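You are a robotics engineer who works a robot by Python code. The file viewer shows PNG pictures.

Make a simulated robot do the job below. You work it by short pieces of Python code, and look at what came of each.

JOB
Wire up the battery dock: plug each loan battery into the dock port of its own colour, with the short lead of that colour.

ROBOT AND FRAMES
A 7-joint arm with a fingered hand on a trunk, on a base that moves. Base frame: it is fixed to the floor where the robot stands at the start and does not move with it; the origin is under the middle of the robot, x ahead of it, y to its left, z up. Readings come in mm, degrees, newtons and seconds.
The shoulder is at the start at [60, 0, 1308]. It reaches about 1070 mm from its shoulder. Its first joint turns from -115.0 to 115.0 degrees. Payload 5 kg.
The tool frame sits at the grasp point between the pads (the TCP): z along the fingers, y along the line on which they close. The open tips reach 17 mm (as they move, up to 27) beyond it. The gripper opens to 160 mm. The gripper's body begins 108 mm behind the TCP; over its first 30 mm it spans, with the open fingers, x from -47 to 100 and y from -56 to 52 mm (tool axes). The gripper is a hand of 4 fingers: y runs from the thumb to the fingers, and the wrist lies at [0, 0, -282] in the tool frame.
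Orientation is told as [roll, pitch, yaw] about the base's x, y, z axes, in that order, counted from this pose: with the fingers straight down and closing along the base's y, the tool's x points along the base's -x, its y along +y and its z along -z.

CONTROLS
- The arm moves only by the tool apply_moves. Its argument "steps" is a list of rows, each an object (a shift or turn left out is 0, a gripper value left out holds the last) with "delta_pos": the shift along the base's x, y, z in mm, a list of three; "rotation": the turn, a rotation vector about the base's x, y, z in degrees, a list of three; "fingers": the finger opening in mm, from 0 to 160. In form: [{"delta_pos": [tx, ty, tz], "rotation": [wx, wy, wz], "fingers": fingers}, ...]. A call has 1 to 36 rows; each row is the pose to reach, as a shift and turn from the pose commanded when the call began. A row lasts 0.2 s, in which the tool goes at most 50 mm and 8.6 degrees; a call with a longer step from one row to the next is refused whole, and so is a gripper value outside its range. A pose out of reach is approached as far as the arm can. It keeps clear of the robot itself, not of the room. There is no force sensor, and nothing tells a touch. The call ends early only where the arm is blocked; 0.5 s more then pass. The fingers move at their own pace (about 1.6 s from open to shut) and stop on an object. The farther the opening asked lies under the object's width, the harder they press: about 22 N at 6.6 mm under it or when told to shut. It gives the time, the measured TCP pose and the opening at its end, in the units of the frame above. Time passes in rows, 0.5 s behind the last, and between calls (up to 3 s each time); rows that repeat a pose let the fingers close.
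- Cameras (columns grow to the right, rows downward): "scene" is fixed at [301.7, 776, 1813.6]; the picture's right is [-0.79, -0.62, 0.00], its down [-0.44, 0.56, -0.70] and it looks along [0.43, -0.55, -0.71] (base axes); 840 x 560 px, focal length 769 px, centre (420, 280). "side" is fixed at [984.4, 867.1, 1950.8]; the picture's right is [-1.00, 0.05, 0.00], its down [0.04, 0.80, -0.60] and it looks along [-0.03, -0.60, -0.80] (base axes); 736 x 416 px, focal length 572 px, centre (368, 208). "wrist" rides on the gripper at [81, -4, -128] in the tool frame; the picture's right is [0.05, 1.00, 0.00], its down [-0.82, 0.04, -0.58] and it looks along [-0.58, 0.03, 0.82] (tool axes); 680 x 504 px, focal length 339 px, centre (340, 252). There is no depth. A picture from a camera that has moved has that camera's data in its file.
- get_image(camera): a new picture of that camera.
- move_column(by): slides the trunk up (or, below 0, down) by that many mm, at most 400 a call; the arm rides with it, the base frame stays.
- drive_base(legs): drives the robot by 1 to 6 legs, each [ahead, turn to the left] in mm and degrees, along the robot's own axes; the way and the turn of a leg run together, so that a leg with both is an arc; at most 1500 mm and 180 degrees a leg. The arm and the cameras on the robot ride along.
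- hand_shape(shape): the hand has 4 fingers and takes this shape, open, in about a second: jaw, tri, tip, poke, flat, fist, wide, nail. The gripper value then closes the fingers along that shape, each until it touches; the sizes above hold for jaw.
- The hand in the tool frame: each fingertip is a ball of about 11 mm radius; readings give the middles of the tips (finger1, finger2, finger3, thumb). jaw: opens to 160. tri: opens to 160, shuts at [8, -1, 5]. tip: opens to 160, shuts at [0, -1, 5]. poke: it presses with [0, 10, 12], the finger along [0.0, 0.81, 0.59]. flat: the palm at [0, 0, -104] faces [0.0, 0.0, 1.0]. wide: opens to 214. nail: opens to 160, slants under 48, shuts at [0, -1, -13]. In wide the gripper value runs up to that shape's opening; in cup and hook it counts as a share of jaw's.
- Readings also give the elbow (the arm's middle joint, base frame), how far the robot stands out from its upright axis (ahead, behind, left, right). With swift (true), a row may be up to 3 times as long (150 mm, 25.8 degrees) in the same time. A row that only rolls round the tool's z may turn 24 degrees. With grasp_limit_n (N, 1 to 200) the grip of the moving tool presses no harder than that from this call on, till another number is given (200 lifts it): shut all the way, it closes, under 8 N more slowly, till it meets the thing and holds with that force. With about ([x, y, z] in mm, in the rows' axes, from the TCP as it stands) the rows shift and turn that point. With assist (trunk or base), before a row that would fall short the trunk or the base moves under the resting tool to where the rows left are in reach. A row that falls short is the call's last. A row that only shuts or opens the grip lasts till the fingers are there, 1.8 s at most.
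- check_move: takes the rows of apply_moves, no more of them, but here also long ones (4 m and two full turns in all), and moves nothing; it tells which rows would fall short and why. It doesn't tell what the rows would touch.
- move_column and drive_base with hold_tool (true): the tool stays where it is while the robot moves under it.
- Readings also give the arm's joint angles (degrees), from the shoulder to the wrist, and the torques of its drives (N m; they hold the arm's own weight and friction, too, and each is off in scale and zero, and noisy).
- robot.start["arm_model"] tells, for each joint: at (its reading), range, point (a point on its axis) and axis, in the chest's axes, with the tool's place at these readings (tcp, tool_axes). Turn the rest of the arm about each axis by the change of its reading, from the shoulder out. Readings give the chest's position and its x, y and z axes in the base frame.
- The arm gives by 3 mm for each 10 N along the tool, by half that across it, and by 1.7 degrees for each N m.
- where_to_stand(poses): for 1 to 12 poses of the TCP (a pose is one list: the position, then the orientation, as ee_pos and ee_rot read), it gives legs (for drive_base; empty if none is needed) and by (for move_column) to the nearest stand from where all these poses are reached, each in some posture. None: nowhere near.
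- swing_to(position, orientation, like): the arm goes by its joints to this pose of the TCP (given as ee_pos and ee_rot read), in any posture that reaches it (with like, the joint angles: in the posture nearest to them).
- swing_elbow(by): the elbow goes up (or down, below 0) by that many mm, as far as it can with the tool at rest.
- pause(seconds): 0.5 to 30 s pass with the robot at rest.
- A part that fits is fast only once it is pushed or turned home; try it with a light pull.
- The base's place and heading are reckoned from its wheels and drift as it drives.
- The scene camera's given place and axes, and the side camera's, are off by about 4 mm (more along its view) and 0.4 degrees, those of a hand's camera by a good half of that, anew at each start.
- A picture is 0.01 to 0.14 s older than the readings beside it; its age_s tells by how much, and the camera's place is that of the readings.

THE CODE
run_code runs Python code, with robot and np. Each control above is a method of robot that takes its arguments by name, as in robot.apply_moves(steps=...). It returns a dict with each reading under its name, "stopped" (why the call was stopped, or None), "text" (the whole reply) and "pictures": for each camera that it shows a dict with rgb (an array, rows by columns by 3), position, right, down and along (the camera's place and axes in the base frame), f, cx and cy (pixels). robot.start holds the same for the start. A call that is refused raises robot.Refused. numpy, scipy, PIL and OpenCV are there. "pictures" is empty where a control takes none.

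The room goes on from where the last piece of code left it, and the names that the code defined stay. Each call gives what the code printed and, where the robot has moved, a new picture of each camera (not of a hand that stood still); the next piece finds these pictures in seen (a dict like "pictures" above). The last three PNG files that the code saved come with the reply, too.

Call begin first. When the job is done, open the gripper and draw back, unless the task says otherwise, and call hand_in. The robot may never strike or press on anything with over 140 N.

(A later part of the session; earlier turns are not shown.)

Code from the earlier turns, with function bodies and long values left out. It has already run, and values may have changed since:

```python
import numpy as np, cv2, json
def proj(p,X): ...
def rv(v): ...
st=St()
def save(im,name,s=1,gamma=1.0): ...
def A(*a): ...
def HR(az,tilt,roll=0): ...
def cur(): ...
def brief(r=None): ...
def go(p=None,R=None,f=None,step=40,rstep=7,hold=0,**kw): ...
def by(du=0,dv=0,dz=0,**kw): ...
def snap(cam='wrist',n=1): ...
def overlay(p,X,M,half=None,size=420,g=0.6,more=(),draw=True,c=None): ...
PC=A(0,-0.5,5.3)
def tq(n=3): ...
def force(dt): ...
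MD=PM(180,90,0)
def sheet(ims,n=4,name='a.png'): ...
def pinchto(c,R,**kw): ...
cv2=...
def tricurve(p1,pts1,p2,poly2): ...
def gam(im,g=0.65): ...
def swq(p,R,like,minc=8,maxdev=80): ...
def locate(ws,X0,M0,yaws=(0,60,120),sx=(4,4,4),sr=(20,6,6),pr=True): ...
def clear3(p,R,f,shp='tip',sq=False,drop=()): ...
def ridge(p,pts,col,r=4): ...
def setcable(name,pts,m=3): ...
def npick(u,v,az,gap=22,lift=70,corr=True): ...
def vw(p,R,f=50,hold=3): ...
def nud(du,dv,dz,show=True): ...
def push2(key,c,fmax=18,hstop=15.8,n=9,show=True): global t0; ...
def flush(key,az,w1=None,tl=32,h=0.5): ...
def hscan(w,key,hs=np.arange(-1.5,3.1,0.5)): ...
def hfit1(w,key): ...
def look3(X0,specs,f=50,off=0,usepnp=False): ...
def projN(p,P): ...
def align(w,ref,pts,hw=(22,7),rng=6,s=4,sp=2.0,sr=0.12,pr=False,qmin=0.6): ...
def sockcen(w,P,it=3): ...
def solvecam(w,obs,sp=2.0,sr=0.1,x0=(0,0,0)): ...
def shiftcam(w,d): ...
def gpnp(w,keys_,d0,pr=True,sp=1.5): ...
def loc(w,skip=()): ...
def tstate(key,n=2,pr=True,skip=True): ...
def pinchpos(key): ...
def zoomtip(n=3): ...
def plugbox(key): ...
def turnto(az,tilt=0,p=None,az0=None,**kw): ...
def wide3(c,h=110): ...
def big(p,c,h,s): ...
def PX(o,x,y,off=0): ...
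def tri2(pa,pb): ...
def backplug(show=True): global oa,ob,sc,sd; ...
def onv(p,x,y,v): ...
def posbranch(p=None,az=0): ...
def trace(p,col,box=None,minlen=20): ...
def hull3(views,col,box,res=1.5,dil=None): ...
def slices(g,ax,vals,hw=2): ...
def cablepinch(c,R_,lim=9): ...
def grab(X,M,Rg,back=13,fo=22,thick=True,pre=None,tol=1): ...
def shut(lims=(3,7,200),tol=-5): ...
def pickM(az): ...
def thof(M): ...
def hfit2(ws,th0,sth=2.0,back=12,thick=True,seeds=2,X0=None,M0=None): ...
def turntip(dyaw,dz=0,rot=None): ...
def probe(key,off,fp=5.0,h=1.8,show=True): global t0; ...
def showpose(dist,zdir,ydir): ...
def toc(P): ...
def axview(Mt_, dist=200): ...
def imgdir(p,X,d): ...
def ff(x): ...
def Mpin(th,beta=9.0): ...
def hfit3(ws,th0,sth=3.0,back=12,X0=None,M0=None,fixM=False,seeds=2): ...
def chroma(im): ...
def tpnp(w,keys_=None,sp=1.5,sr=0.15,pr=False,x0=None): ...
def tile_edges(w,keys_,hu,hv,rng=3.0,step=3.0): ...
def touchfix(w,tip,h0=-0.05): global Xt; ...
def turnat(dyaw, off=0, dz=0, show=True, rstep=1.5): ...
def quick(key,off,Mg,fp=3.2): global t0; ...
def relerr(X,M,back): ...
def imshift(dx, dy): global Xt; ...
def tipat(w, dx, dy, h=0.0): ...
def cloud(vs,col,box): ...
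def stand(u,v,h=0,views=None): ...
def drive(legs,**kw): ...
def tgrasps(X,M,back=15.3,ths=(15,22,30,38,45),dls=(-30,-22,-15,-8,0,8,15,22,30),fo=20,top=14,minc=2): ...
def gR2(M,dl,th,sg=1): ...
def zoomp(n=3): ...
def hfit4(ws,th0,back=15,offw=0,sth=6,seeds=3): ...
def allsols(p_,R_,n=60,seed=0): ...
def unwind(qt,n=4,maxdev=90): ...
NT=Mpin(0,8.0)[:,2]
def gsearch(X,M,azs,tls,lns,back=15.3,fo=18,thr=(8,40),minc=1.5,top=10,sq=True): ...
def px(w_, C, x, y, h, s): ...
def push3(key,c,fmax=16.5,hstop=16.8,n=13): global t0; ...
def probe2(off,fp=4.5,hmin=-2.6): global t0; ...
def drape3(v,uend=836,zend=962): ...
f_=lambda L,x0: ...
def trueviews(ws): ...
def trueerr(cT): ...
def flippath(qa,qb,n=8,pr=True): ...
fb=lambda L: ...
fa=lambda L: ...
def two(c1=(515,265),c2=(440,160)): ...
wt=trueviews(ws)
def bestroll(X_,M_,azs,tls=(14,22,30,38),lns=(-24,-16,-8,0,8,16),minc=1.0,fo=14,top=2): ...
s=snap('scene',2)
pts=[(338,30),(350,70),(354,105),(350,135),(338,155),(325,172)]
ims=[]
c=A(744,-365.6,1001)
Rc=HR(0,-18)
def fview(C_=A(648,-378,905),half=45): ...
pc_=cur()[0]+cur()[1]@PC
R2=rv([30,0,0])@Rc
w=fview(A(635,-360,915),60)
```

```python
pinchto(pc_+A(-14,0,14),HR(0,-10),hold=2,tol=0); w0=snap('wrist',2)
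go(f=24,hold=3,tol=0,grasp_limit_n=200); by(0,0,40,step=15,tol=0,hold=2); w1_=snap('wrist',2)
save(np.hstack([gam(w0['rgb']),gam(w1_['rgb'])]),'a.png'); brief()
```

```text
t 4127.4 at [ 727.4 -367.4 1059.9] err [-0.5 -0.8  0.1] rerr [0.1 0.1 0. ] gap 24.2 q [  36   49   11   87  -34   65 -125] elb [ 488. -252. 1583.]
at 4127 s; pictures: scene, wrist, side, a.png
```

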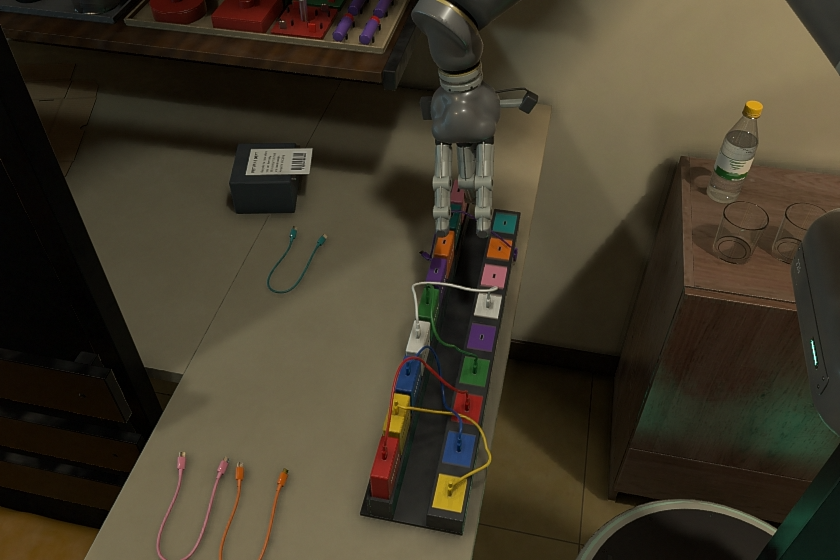

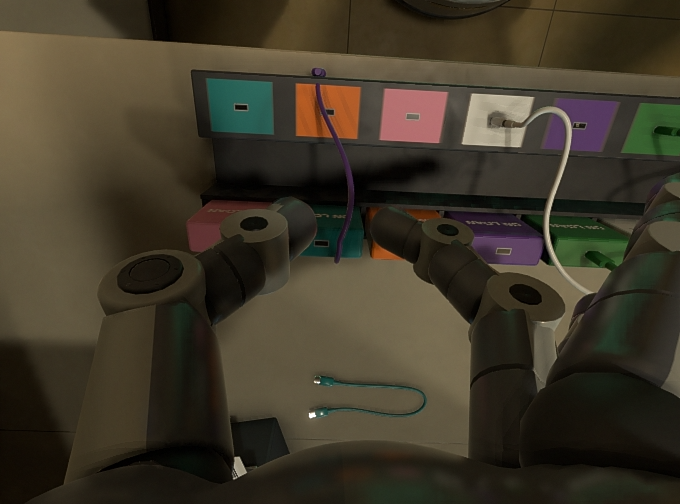

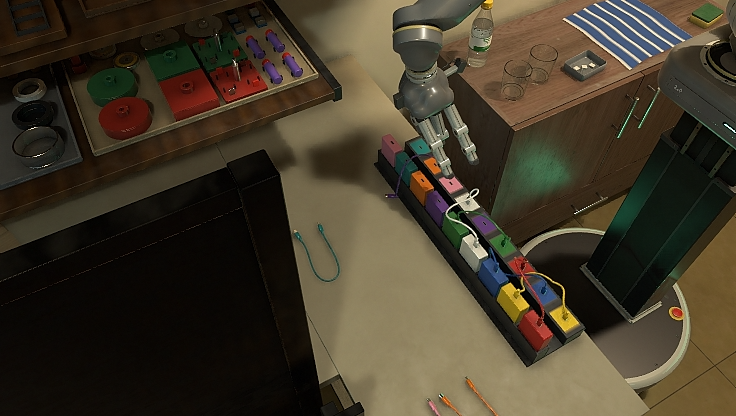

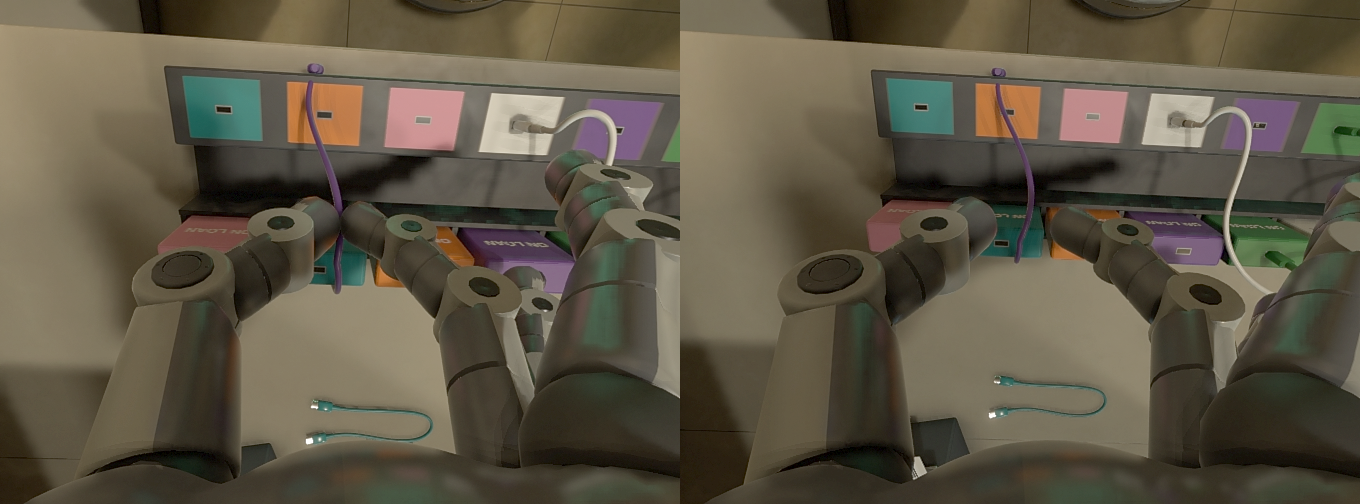

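```python
wa=trueviews([w1_])[0]
go(A(700,-440,1060),HR(35,25),f=60,step=20,hold=3); wb=trueviews([snap('wrist',3)])[0]; brief()
save(np.hstack([gam(wa['rgb']),gam(wb['rgb'])]),'a.png')
```

```text
tpnp [ 4.39 -0.75 -1.19 -0.04 -0.01  0.16] 236 rms 0.14
tpnp [ 3.65 -0.64  0.27 -0.02 -0.01 -0.01] 220 rms 0.12
t 4129.8 at [ 699.1 -441.7 1059.7] err [-0.9 -1.7 -0.3] rerr [-0.1 -0.1 -0. ] gap 58.8 q [  82   56   46   98  -30   42 -173] elb [ 304. -405. 1552.]
at 4130 s; pictures: scene, wrist, side, a.png
```

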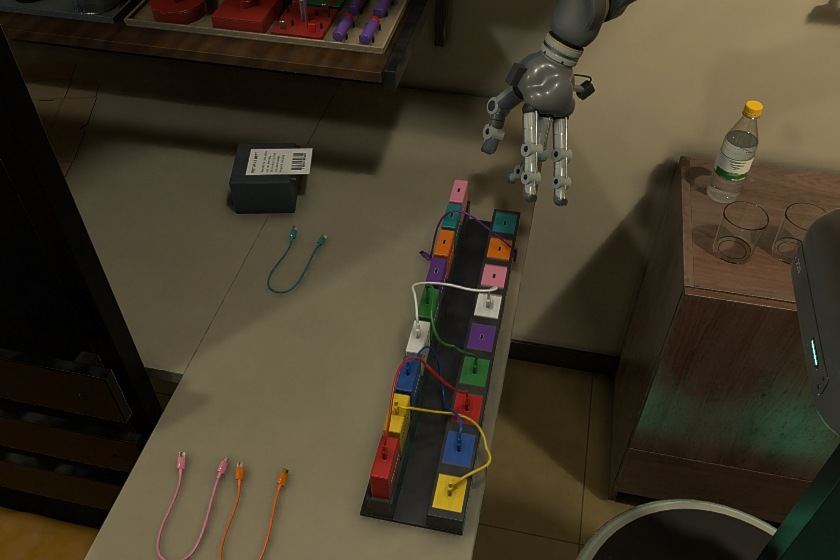

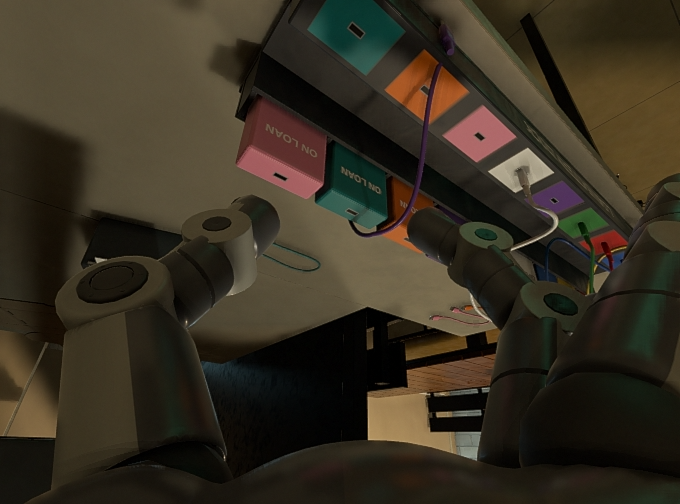

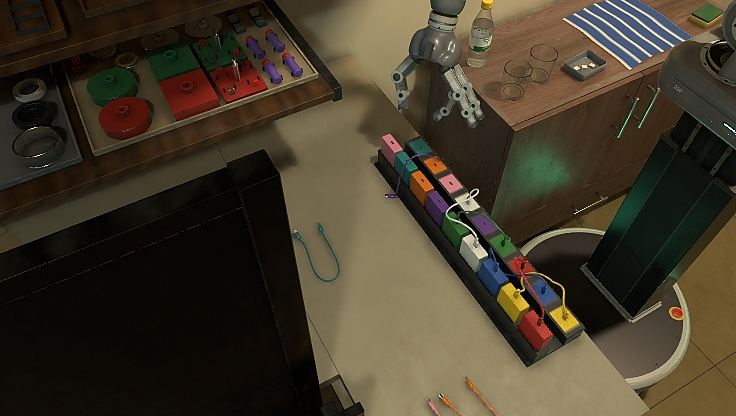

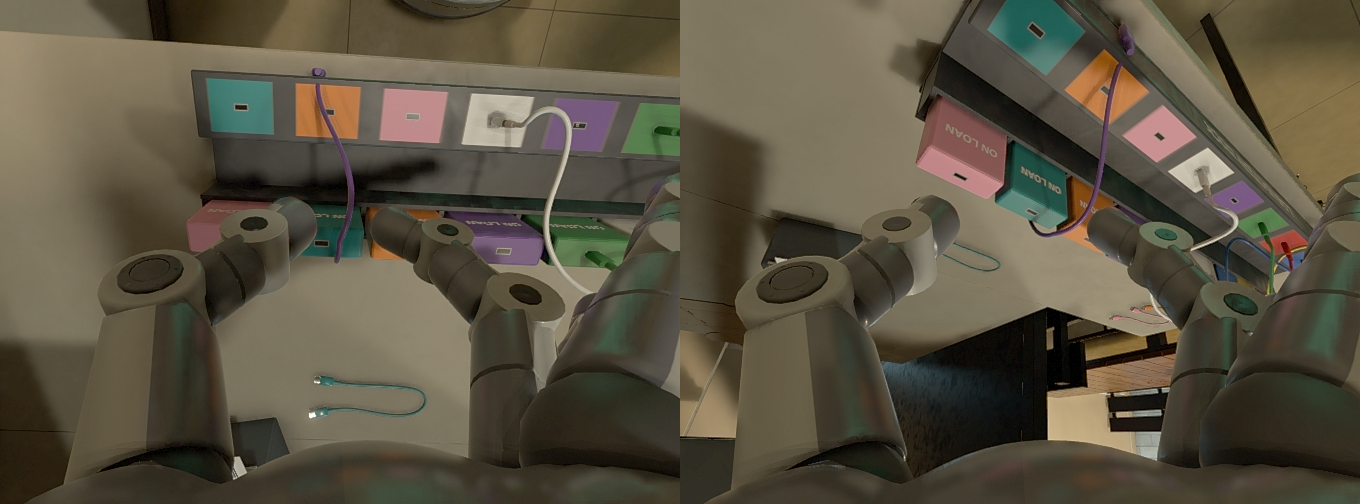

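```python
Pp=tricurve(wa,[(322,110),(338,142),(349,175),(351,205),(347,230),(341,248)],wb,[(440,65),(430,100),(424,140),(419,180),(411,207),(398,223),(380,232),(362,235),(352,228)])
k=int(np.argmax(Pp[:,2])); c=(Pp[k]+Pp[k-1])/2+A(0,0,-2.5); print(c)
go(A(735,-370,1060),HR(0,-10),f=24,step=20)
ims=[]; Rc=HR(0,-14); print(clear3(c-Rc@PC,Rc,22),clear3(c-Rc@PC,Rc,0,sq=True))
cablepinch(c,Rc,lim=6); fview(); w=snap('wrist',2); ims.append(gam(cv2.resize(w['rgb'][150:300,270:420],(330,330))))
pc_=cur()[0]+cur()[1]@PC
pinchto(pc_+A(-15,0,8),Rc,step=6,hold=3,tol=0); w=fview(); ims.append(gam(cv2.resize(w['rgb'][150:300,270:420],(330,330))))
sheet(ims,4)
```

```text
(322, 110) [ 685.7 -383.9  939.9] 0.02
(338, 142) [ 704.4 -371.7  960. ] 0.01
(349, 175) [ 721.2 -364.   983.8] 0.02
(351, 205) [ 737.3 -362.2  995.9] 0.1
(347, 230) [ 753.3 -363.6  997.4] 0.12
(341, 248) [ 767.1 -366.8  995.5] 0.04
[ 745.32 -362.91  994.15]
(10.1, 'f3nail', 'archW8') (-0.8, 'f3snail', 'bats')
Traceback (most recent call last):
  File "code565", line 5, in <module>
    cablepinch(c,Rc,lim=6); fview(); w=snap('wrist',2); ims.append(gam(cv2.resize(w['rgb'][150:300,270:420],(330,330))))
    ~~~~~~~~~~^^^^^^^^^^^^
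  File "code335", line 5, in cablepinch
    go(f=0,hold=5,tol=0,grasp_limit_n=4); go(f=0,hold=2,tol=0,grasp_limit_n=lim); print('gap',st.r['finger_gap'])
    ~~^^^^^^^^^^^^^^^^^^^^^^^^^^^^^^^^^^
RuntimeError: would touch (-0.5, 'f3snail', 'bats') at row 0 [ 744. -363. 1000.]
at 4135 s; pictures: scene, wrist, side
```

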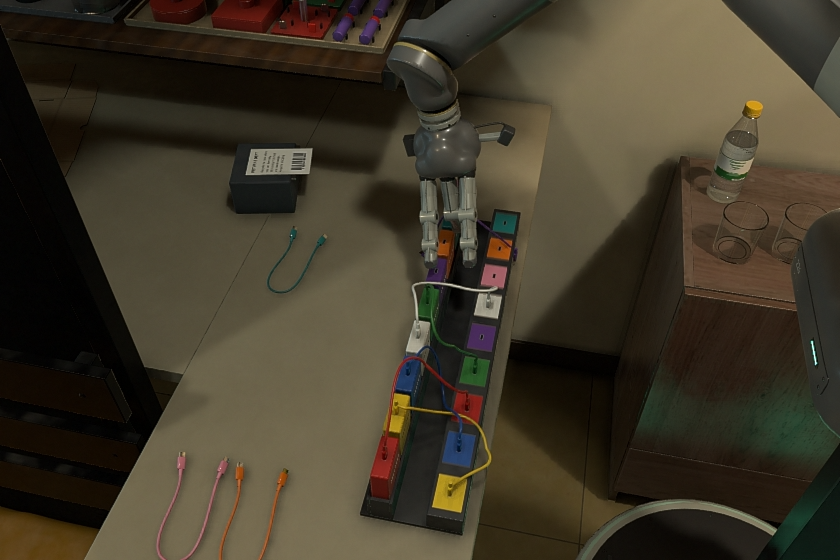

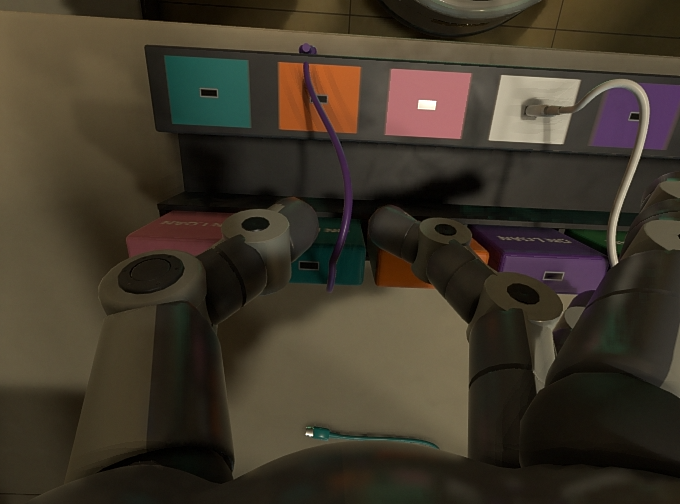

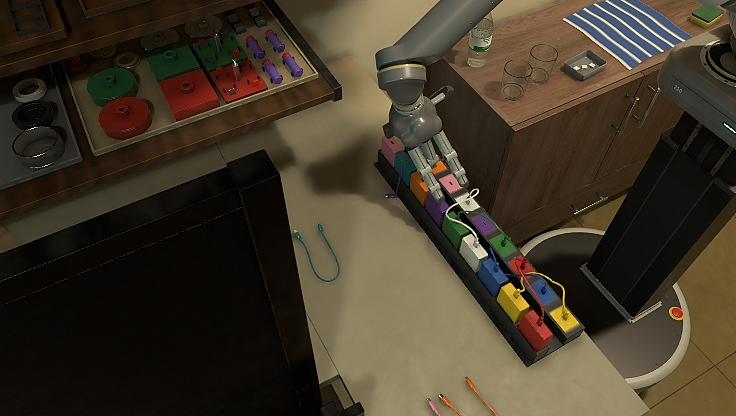

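```python
ims=[]
pc_=cur()[0]+cur()[1]@PC; Rc=rv([7,0,0])@HR(0,-12); print(clear3(pc_-Rc@PC,Rc,0,sq=True))
pinchto(pc_,Rc,hold=2,tol=0)
go(f=0,hold=5,tol=0,grasp_limit_n=4); go(f=0,hold=2,tol=0,grasp_limit_n=6); print('gap',st.r['finger_gap'])
w=fview(); ims.append(gam(cv2.resize(w['rgb'][150:300,270:420],(330,330))))
pinchto(pc_+A(-15,0,8),Rc,step=6,hold=3,tol=0); w=fview(); ims.append(gam(cv2.resize(w['rgb'][150:300,270:420],(330,330))))
sheet(ims,4)
```

```text
(11.3, 'th', 'bats')
gap 0.0
at 4141 s; pictures: scene, wrist, side, a.png
```

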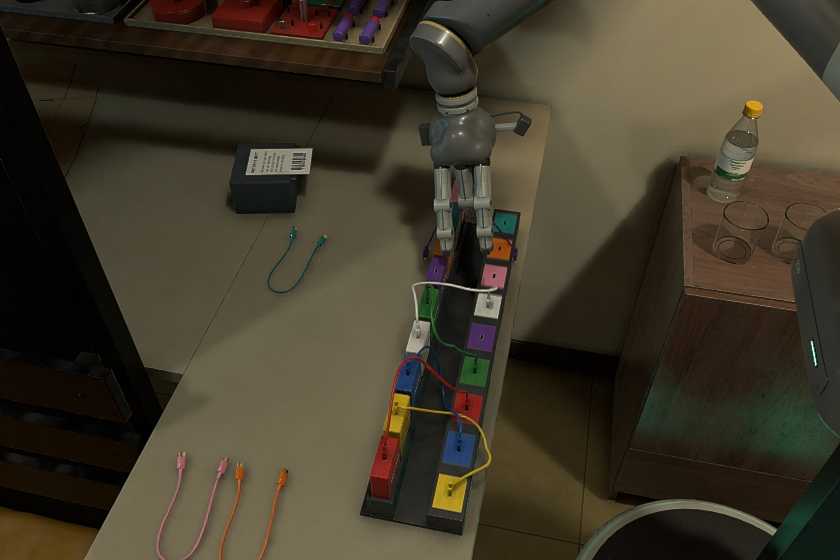

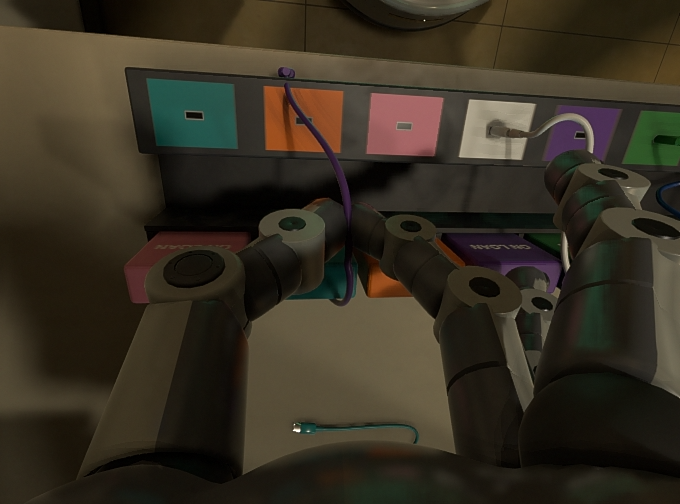

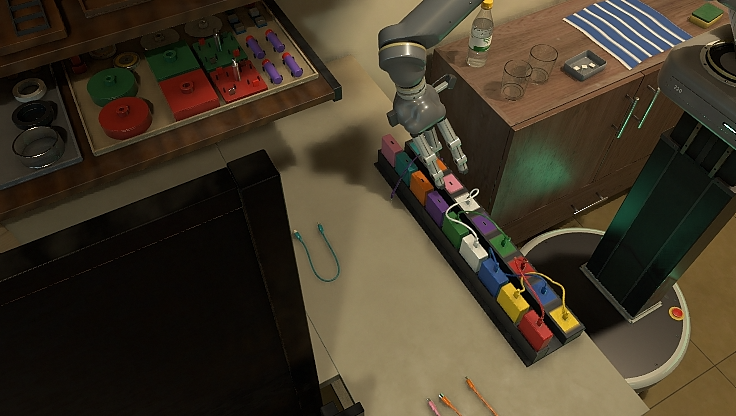

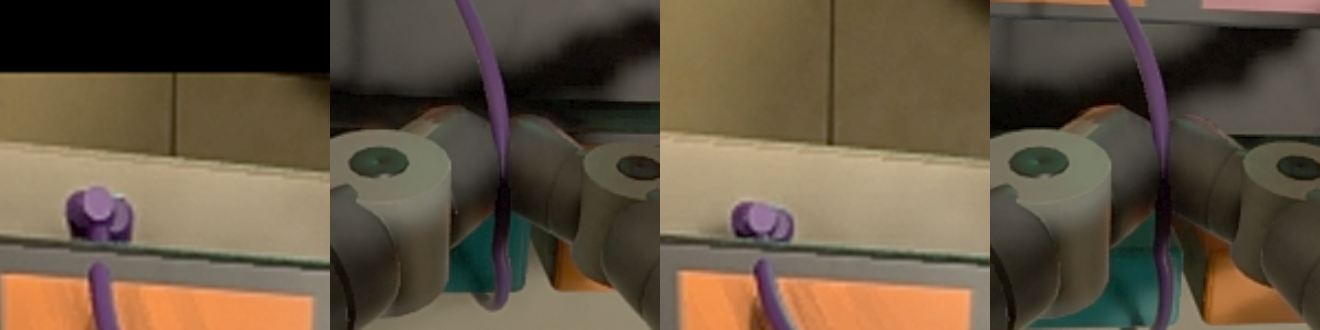

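```python
ims=[]
for dd in (A(-22,-4,8),A(-28,-8,0),A(-31,-10,-8)):
    pinchto(pc_+dd,Rc,step=6,hold=3,tol=0); w=fview()
sheet(ims,4); s,d_,im=two((490,245),(420,170)); save(im,'b.png')
```

```text
at 4145 s; pictures: scene, wrist, side, a.png, b.png
```

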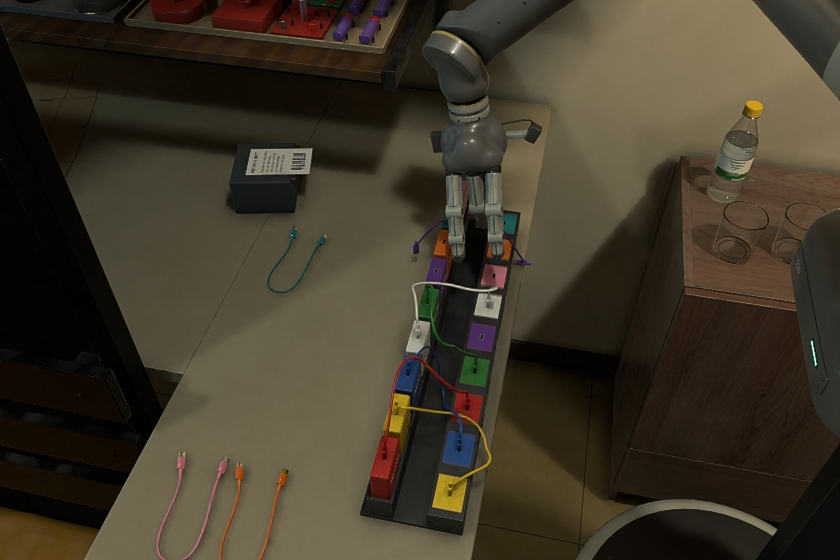

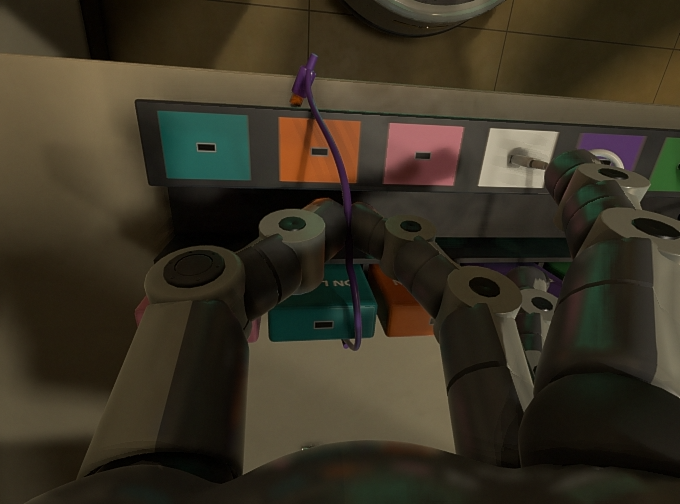

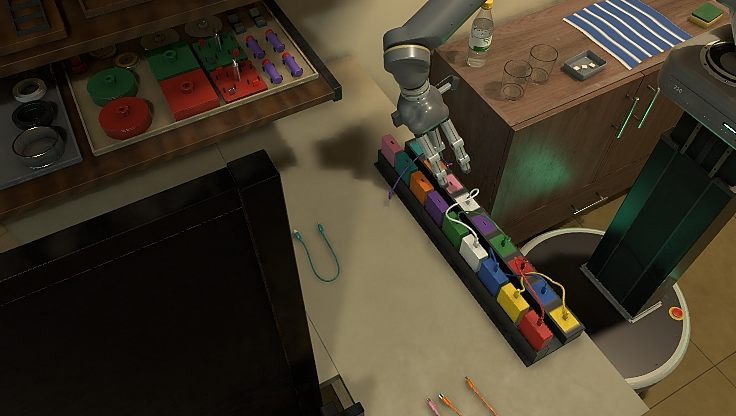

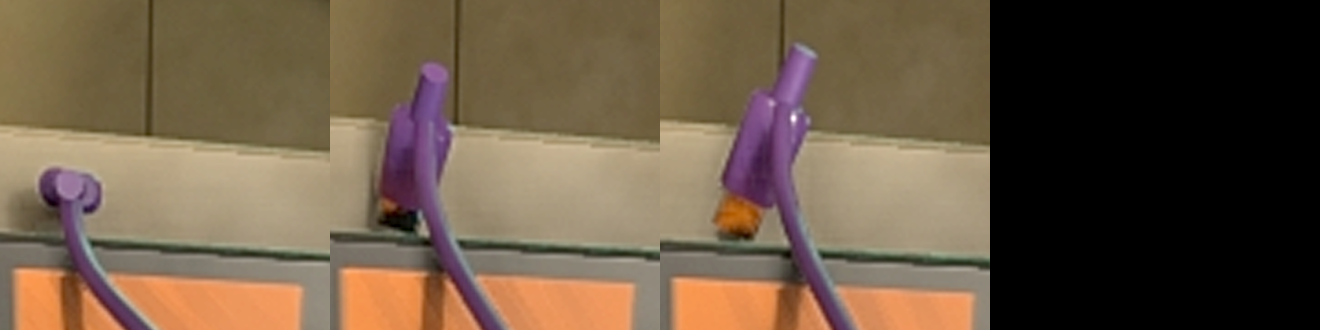

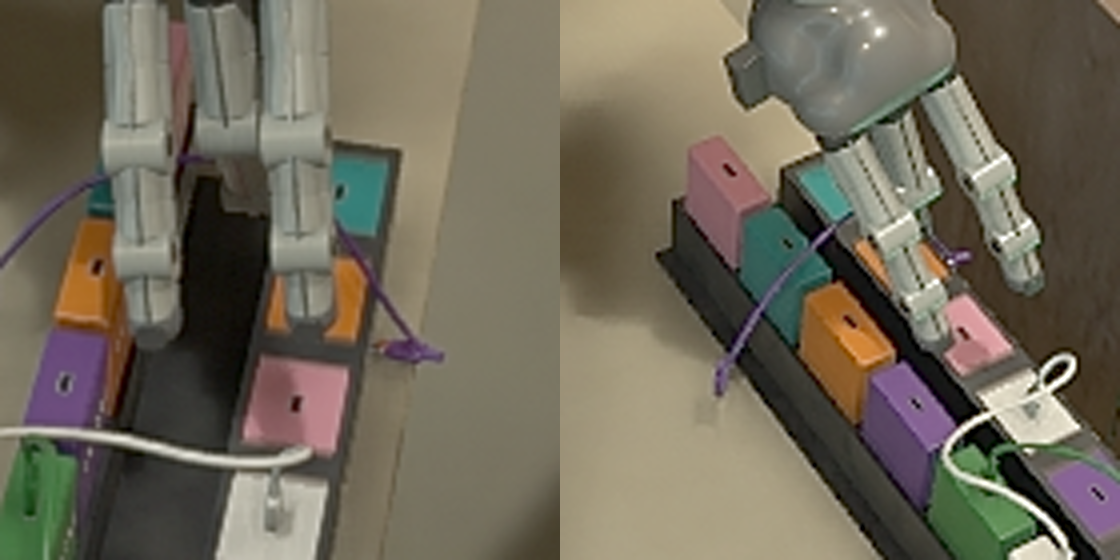

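```python
ims=[]
for dd in (A(-30,-12,16),A(-42,-14,14),A(-42,-14,0),A(-41,-14,-12)):
    pinchto(pc_+dd,Rc,step=6,hold=3,tol=0); w=fview(A(640,-380,895),50)
sheet(ims,4); s,d_,im=two((475,245),(420,170)); save(im,'b.png')
```

```text
at 4151 s; pictures: scene, wrist, side, a.png, b.png
```

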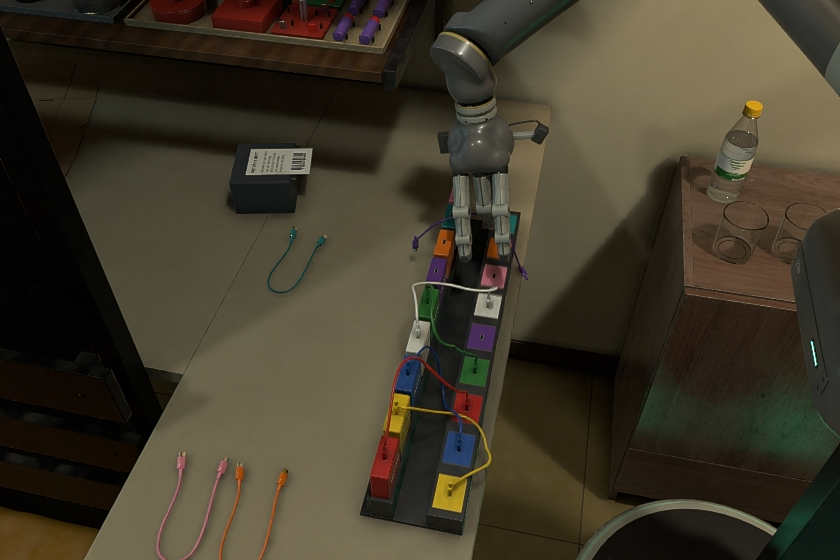

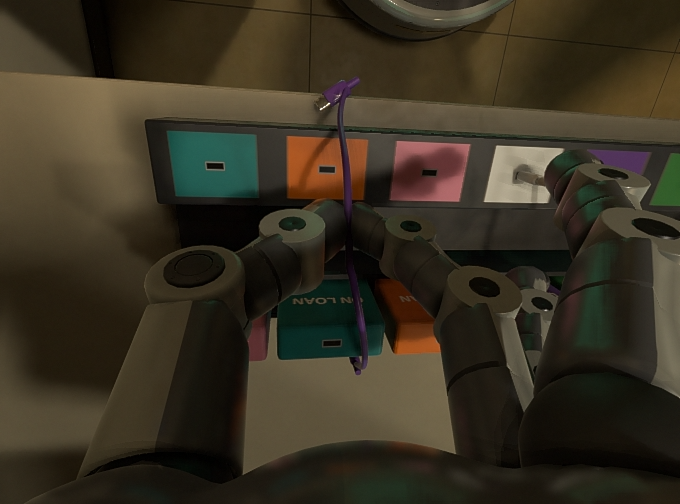

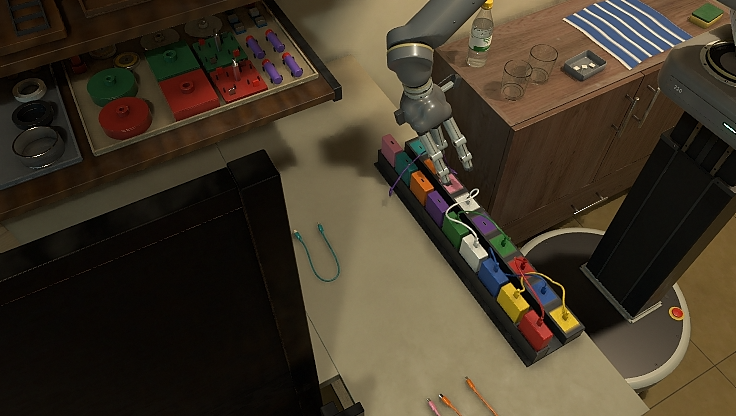

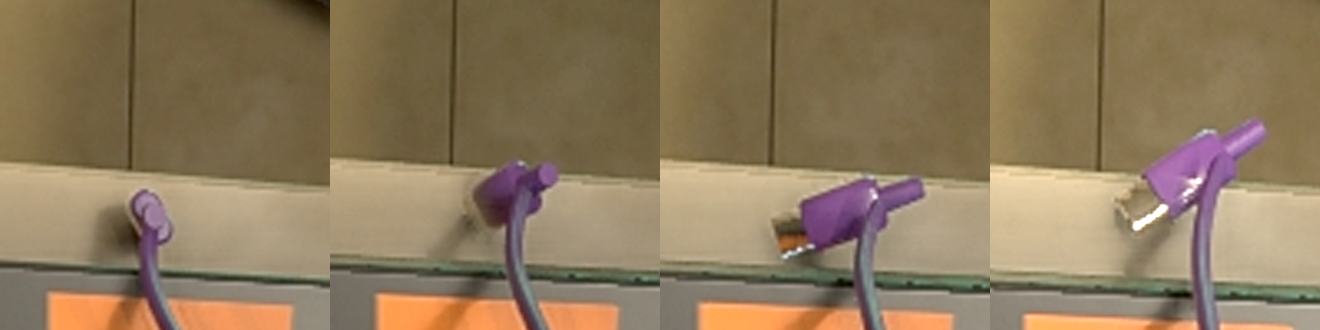

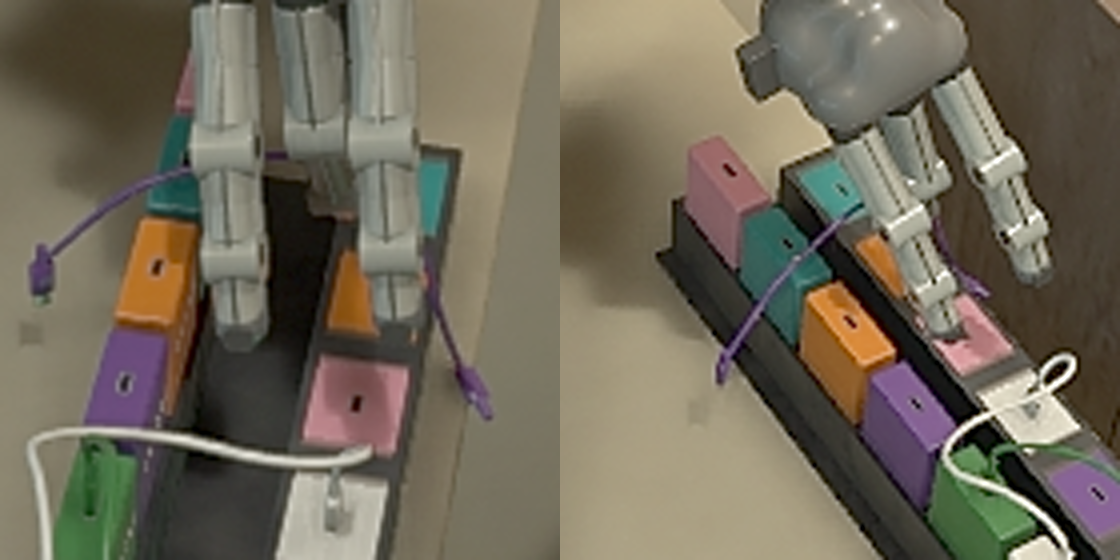

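```python
go(f=24,hold=4,tol=0,grasp_limit_n=200); by(0,0,70,step=12,tol=0,hold=2)
go(A(680,-380,1110),HR(0,-5),f=50,step=20,hold=3)
s,d_,im=two((475,245),(420,170)); save(im,'b.png')
```

```text
at 4158 s; pictures: scene, wrist, side, b.png
```

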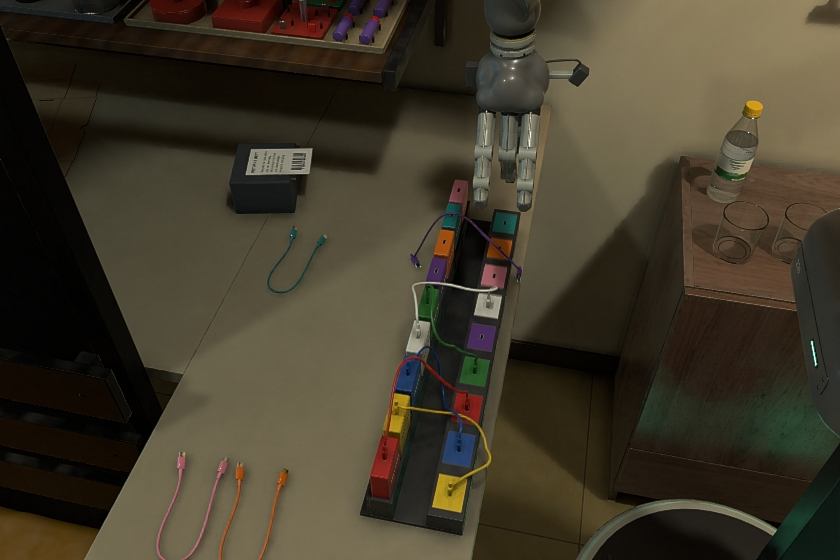

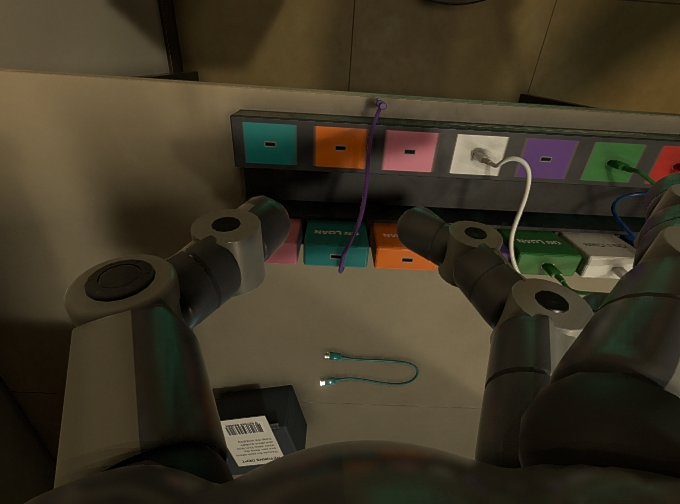

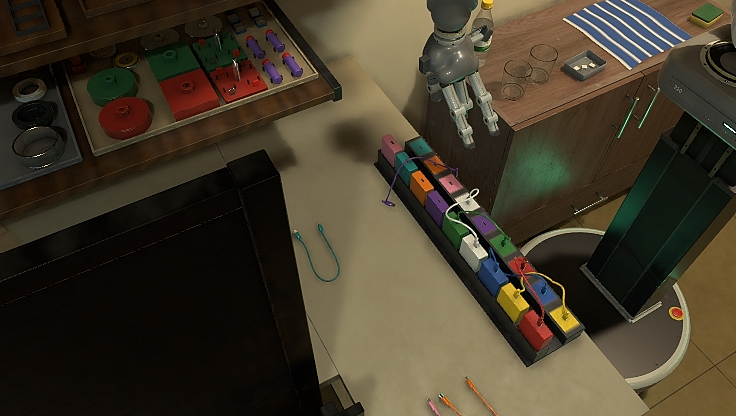

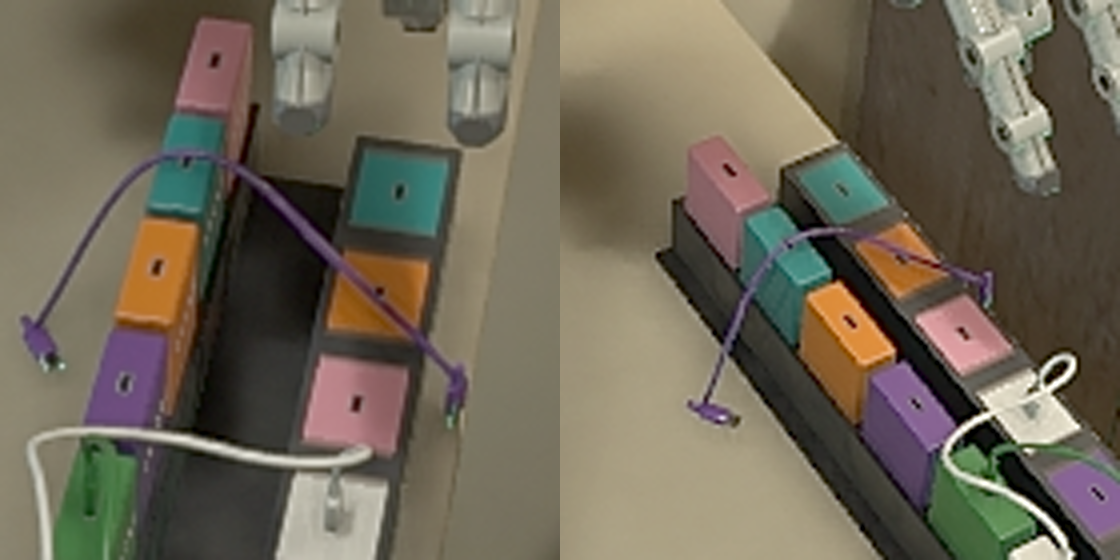

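```python
v=-346
go(A(620,-360,1060),HR(0,10),f=50,step=30); go(A(590,-360,970),HR(0,15),step=25)
C=A(650,v,898)
ws=look3(C,[(0,18,215),(30,18,215)]); brief()
wt=trueviews(ws)
X,M,w2=locate(wt,C+A(0,0,-8),MD,sx=(4,4,4),sr=(20,10,10))
ims=[overlay(w,X,M,size=400,half=45) for w in w2]; sheet(ims,3)
```

```text
t 4164.0 at [ 611.8 -371.4  942.2] err [ 1.5 -1.2  0.8] rerr [-0.3  0.1 -0.1] gap 50.4 q [  79   57   35  117  -50   18 -138] elb [ 319. -410. 1539.] 
tpnp [ 2.77 -0.02  0.6  -0.12  0.36 -0.01] 106 rms 0.08
tpnp [ 1.77 -1.07 -1.09  0.   -0.05  0.01] 143 rms 0.14
locate s 0.61 X [ 649.1 -344.5  892.1] lean [0.9 0. ] yaw -26.7 ray res [0.09, 0.09] alt yaw [' -26.7', ' -26.7']
at 4164 s; pictures: scene, wrist, side, a.png
```

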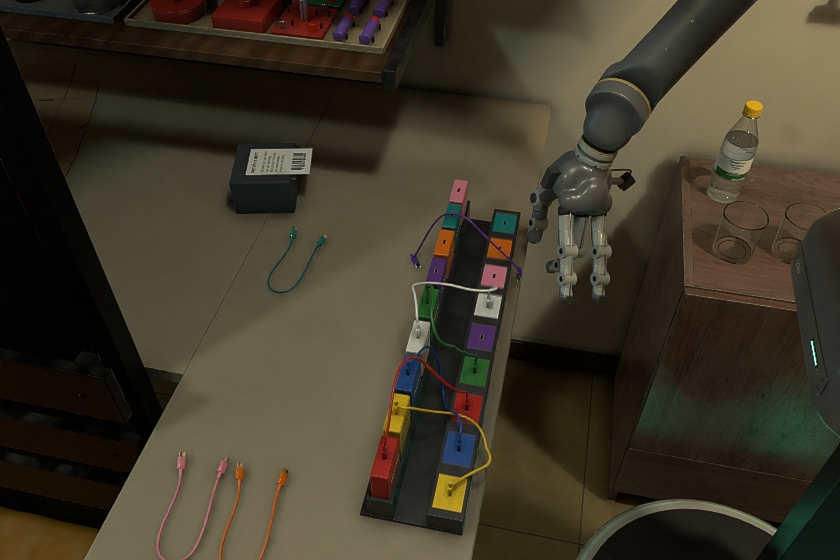

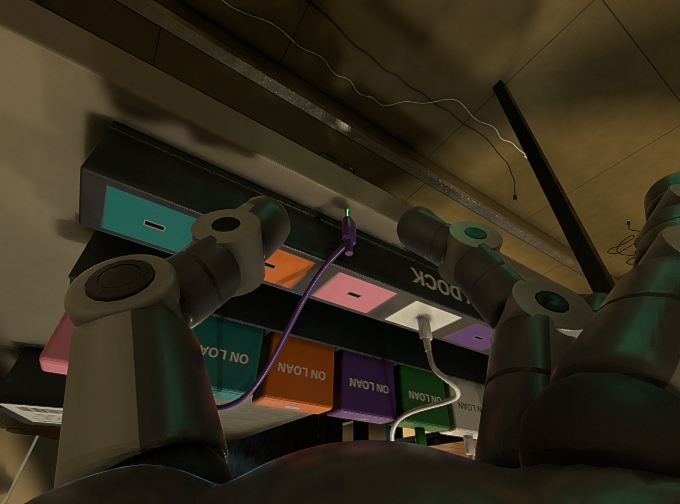

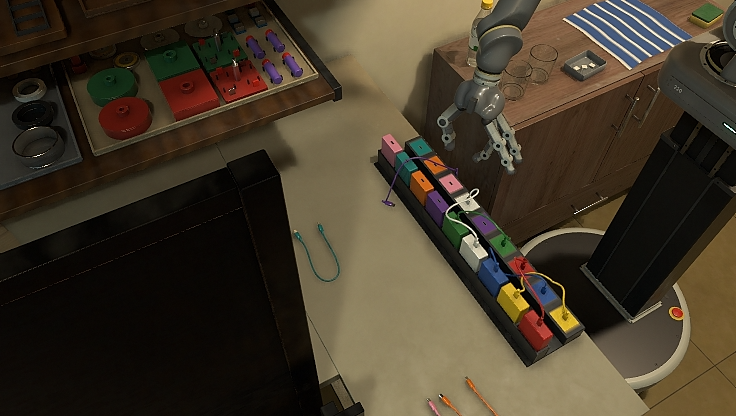

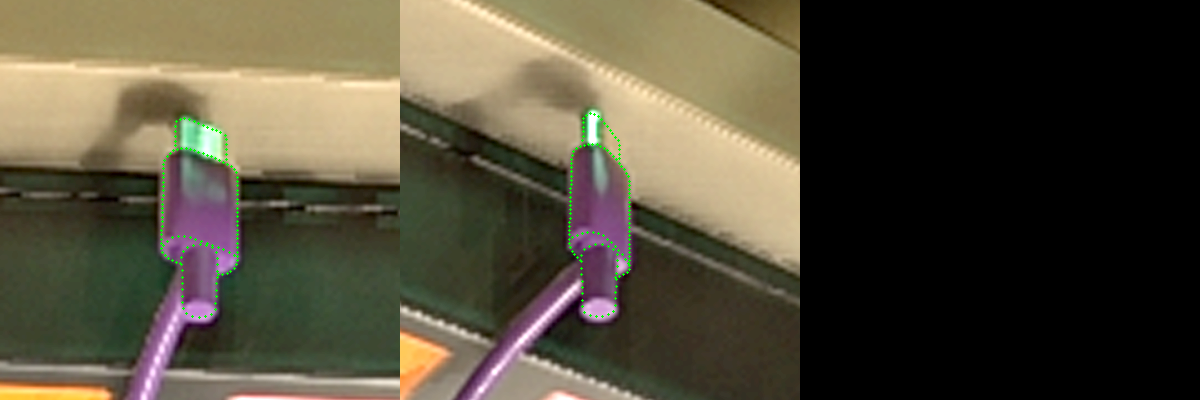

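```python
bestroll(X,M,list(range(10,70,3)),tls=(14,18,22,26,30,34),lns=(-16,-12,-8,-4,0,4,8,12),top=10,fo=15,minc=1.0)
```

```text
at 4164 s; pictures: none, as the robot has not moved
```

```python
cg=X-M[:,0]*15.3
for az in (-15,0,10,20,30):
    for tl,ln in ((10,0),(20,0),(20,-8),(20,8),(30,0)):
        R_=HR(az,tl)@rv([ln,0,0]); n=R_@NT
        print(az,tl,ln,'roll %.0f side %.0f'%(np.degrees(np.arctan((n@M[:,1])/(n@M[:,2]))),np.degrees(np.arcsin(n@M[:,0]))),clear3(cg-R_@PC,R_,15),clear3(cg-R_@PC,R_,5,sq=True))
```

```text
-15 10 0 roll -80 side -8 (-4.6, 'f3', 'archW1') (-4.6, 'f3', 'archW1')
-15 20 0 roll -81 side -7 (-11.4, 'f3', 'archW2') (-11.4, 'f3', 'archW2')
-15 20 -8 roll -78 side 0 (-13.1, 'f3', 'archW2') (-13.1, 'f3', 'archW2')
-15 20 8 roll -84 side -15 (-12.4, 'f3', 'archW1') (-12.4, 'f3', 'archW1')
-15 30 0 roll -82 side -7 (-14.1, 'f3', 'archW2') (-14.1, 'f3', 'archW2')
0 10 0 roll -65 side -8 (-6.9, 'f3', 'archW2') (-6.9, 'f3', 'archW2')
0 20 0 roll -66 side -7 (1.8, 'f3', 'archW2') (1.8, 'f3', 'archW2')
0 20 -8 roll -63 side 0 (2.7, 'f3', 'archW3') (2.7, 'f3', 'archW3')
0 20 8 roll -69 side -15 (-8.0, 'f3', 'bar') (-8.0, 'f3', 'bar')
0 30 0 roll -67 side -7 (2.9, 'f2nail', 'bar') (2.9, 'f2nail', 'bar')
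10 10 0 roll -55 side -8 (0.3, 'th', 'bar') (1.2, 'th', 'bar')
10 20 0 roll -56 side -8 (0.5, 'th', 'bar') (1.3, 'th', 'bar')
10 20 -8 roll -53 side -0 (-0.4, 'th', 'bar') (0.7, 'th', 'bar')
10 20 8 roll -59 side -15 (0.9, 'f3', 'bar') (0.9, 'f3', 'bar')
10 30 0 roll -57 side -7 (0.1, 'thnail', 'bar') (0.9, 'thnail', 'bar')
20 10 0 roll -45 side -8 (-3.2, 'th', 'bar') (-1.6, 'th', 'bar')
20 20 0 roll -46 side -8 (-2.9, 'th', 'bar') (-1.2, 'th', 'bar')
20 20 -8 roll -43 side -0 (-3.7, 'th', 'bar') (-1.8, 'th', 'bar')
20 20 8 roll -49 side -15 (-1.9, 'th', 'bar') (-0.4, 'th', 'bar')
20 30 0 roll -47 side -7 (-2.7, 'th', 'bar') (-1.0, 'th', 'bar')
30 10 0 roll -35 side -8 (-7.0, 'th', 'bar') (-4.7, 'th', 'bar')
30 20 0 roll -36 side -8 (-6.0, 'th', 'bar') (-3.5, 'th', 'bar')
30 20 -8 roll -33 side -0 (-7.2, 'th', 'bar') (-4.8, 'th', 'bar')
30 20 8 roll -39 side -15 (-5.0, 'th', 'bar') (-2.8, 'th', 'bar')
30 30 0 roll -37 side -7 (-5.9, 'th', 'bar') (-3.4, 'th', 'bar')
at 4164 s; pictures: none, as the robot has not moved
```

```python
ims=[]
Rg=HR(8,23)@rv([-2,0,0]); cgT=X-M[:,0]*14.5+A(-3,0,0); print(clear3(cgT-Rg@PC,Rg,20),clear3(cgT+A(0,14,0)-Rg@PC,Rg,20))
offs=A(2.3,-0.5,0)
pinchto(cgT-offs+A(-35,-5,10),Rg,f=20,hold=1); pinchto(cgT-offs+A(-12,-2,0),Rg,hold=2,tol=0); t0=tq(3)
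def crop(w): return gam(cv2.resize(w['rgb'][160:290,278:408],(330,330),interpolation=cv2.INTER_CUBIC))
e,q=trueerr(cgT); by(*e,hold=2,tol=-3,step=6); e,q=trueerr(cgT); print(np.round(e,1),np.round(force(tq(3)-t0),1)); ims.append(crop(q))
for k in range(3):
    by(-0.3,4.5,0,hold=3,tol=-3); print(np.round(force(tq(3)-t0),1)); ims.append(crop(snap('wrist',2)))
by(0.9,-13.5,0,hold=4,tol=-3,step=5); ims.append(crop(snap('wrist',2)))
sheet(ims,3)
```

```text
(3.6, 'th', 'bar') (3.6, 'th', 'bar')
[ 0.6 -0.6  0. ] [ 0.1  0.5 -0.1]
[-0.1  0.5  0.5]
[0.1 0.4 0.3]
[0.1 0.4 0.3]
at 4176 s; pictures: scene, wrist, side, a.png
```

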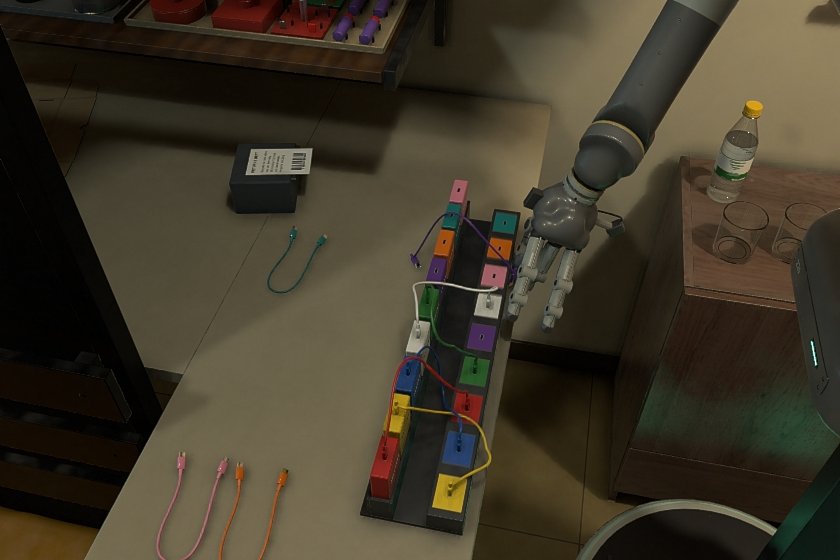

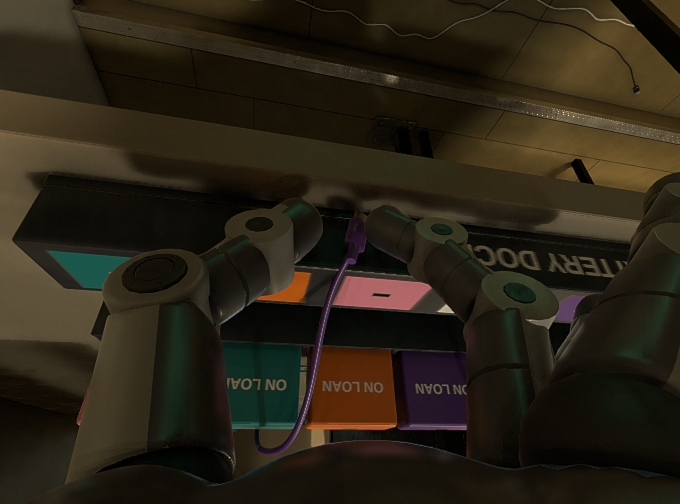

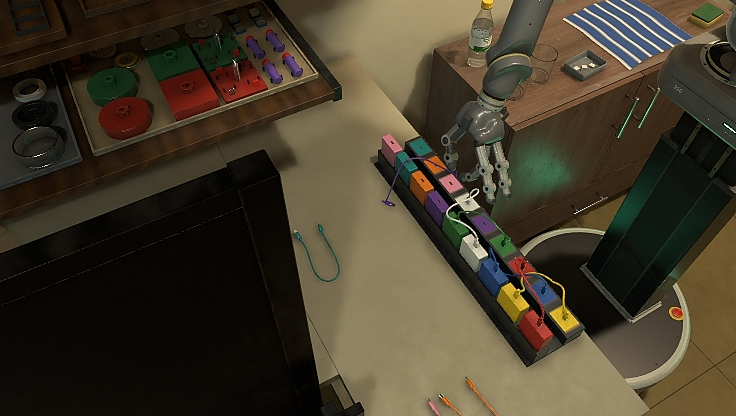

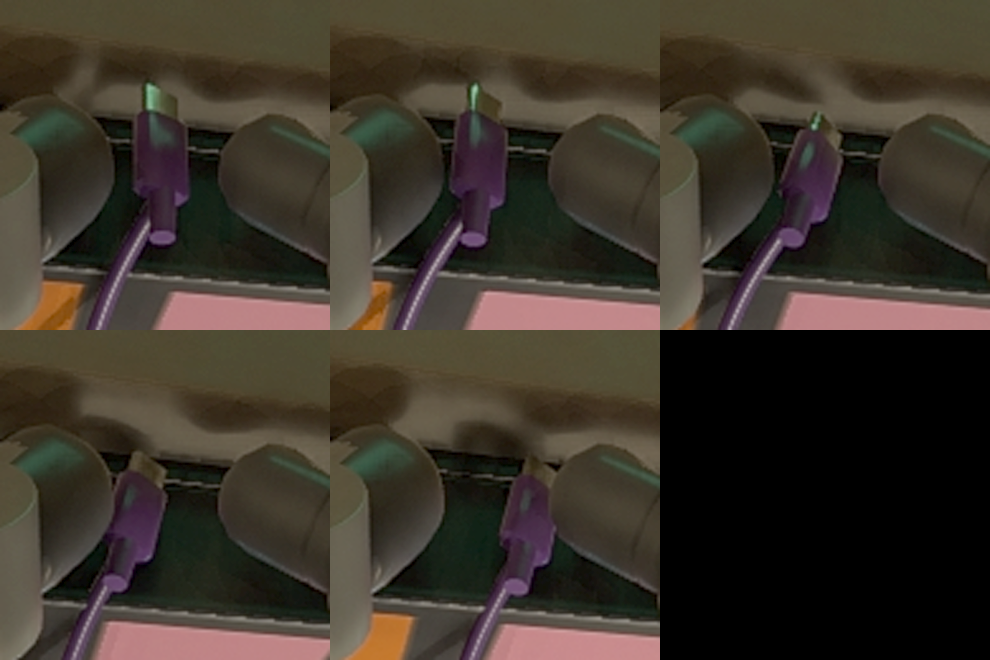

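```python
by(-30,-3,12,step=10,tol=-3)
C=A(656,-338,896)
ws=look3(C,[(0,22,215),(30,18,215)]); brief()
wt=trueviews(ws)
X,M,w2=locate(wt,C+A(0,0,-8),rv([15,0,0])@MD,sx=(4,4,4),sr=(20,15,15))
ims=[overlay(w,X,M,size=400,half=45) for w in w2]; sheet(ims,3)
```

```text
t 4180.6 at [ 616.3 -363.3  939.8] err [ 0.  -1.1  0.4] rerr [-0.2  0.1  0. ] gap 50.4 q [  76   57   34  117  -50   17 -136] elb [ 328. -407. 1539.] 
tpnp [ 3.57 -3.02 -0.24  0.17  0.18  0.5 ] 113 rms 0.11
tpnp [ 2.51 -0.36 -1.33 -0.08 -0.06  0.06] 153 rms 0.14
locate s 0.62 X [ 658.5 -333.1  892.6] lean [ -6.5 -13.9] yaw -26.1 ray res [0.06, 0.06] alt yaw [' -26.1', ' -26.1']
at 4181 s; pictures: scene, wrist, side, a.png
```

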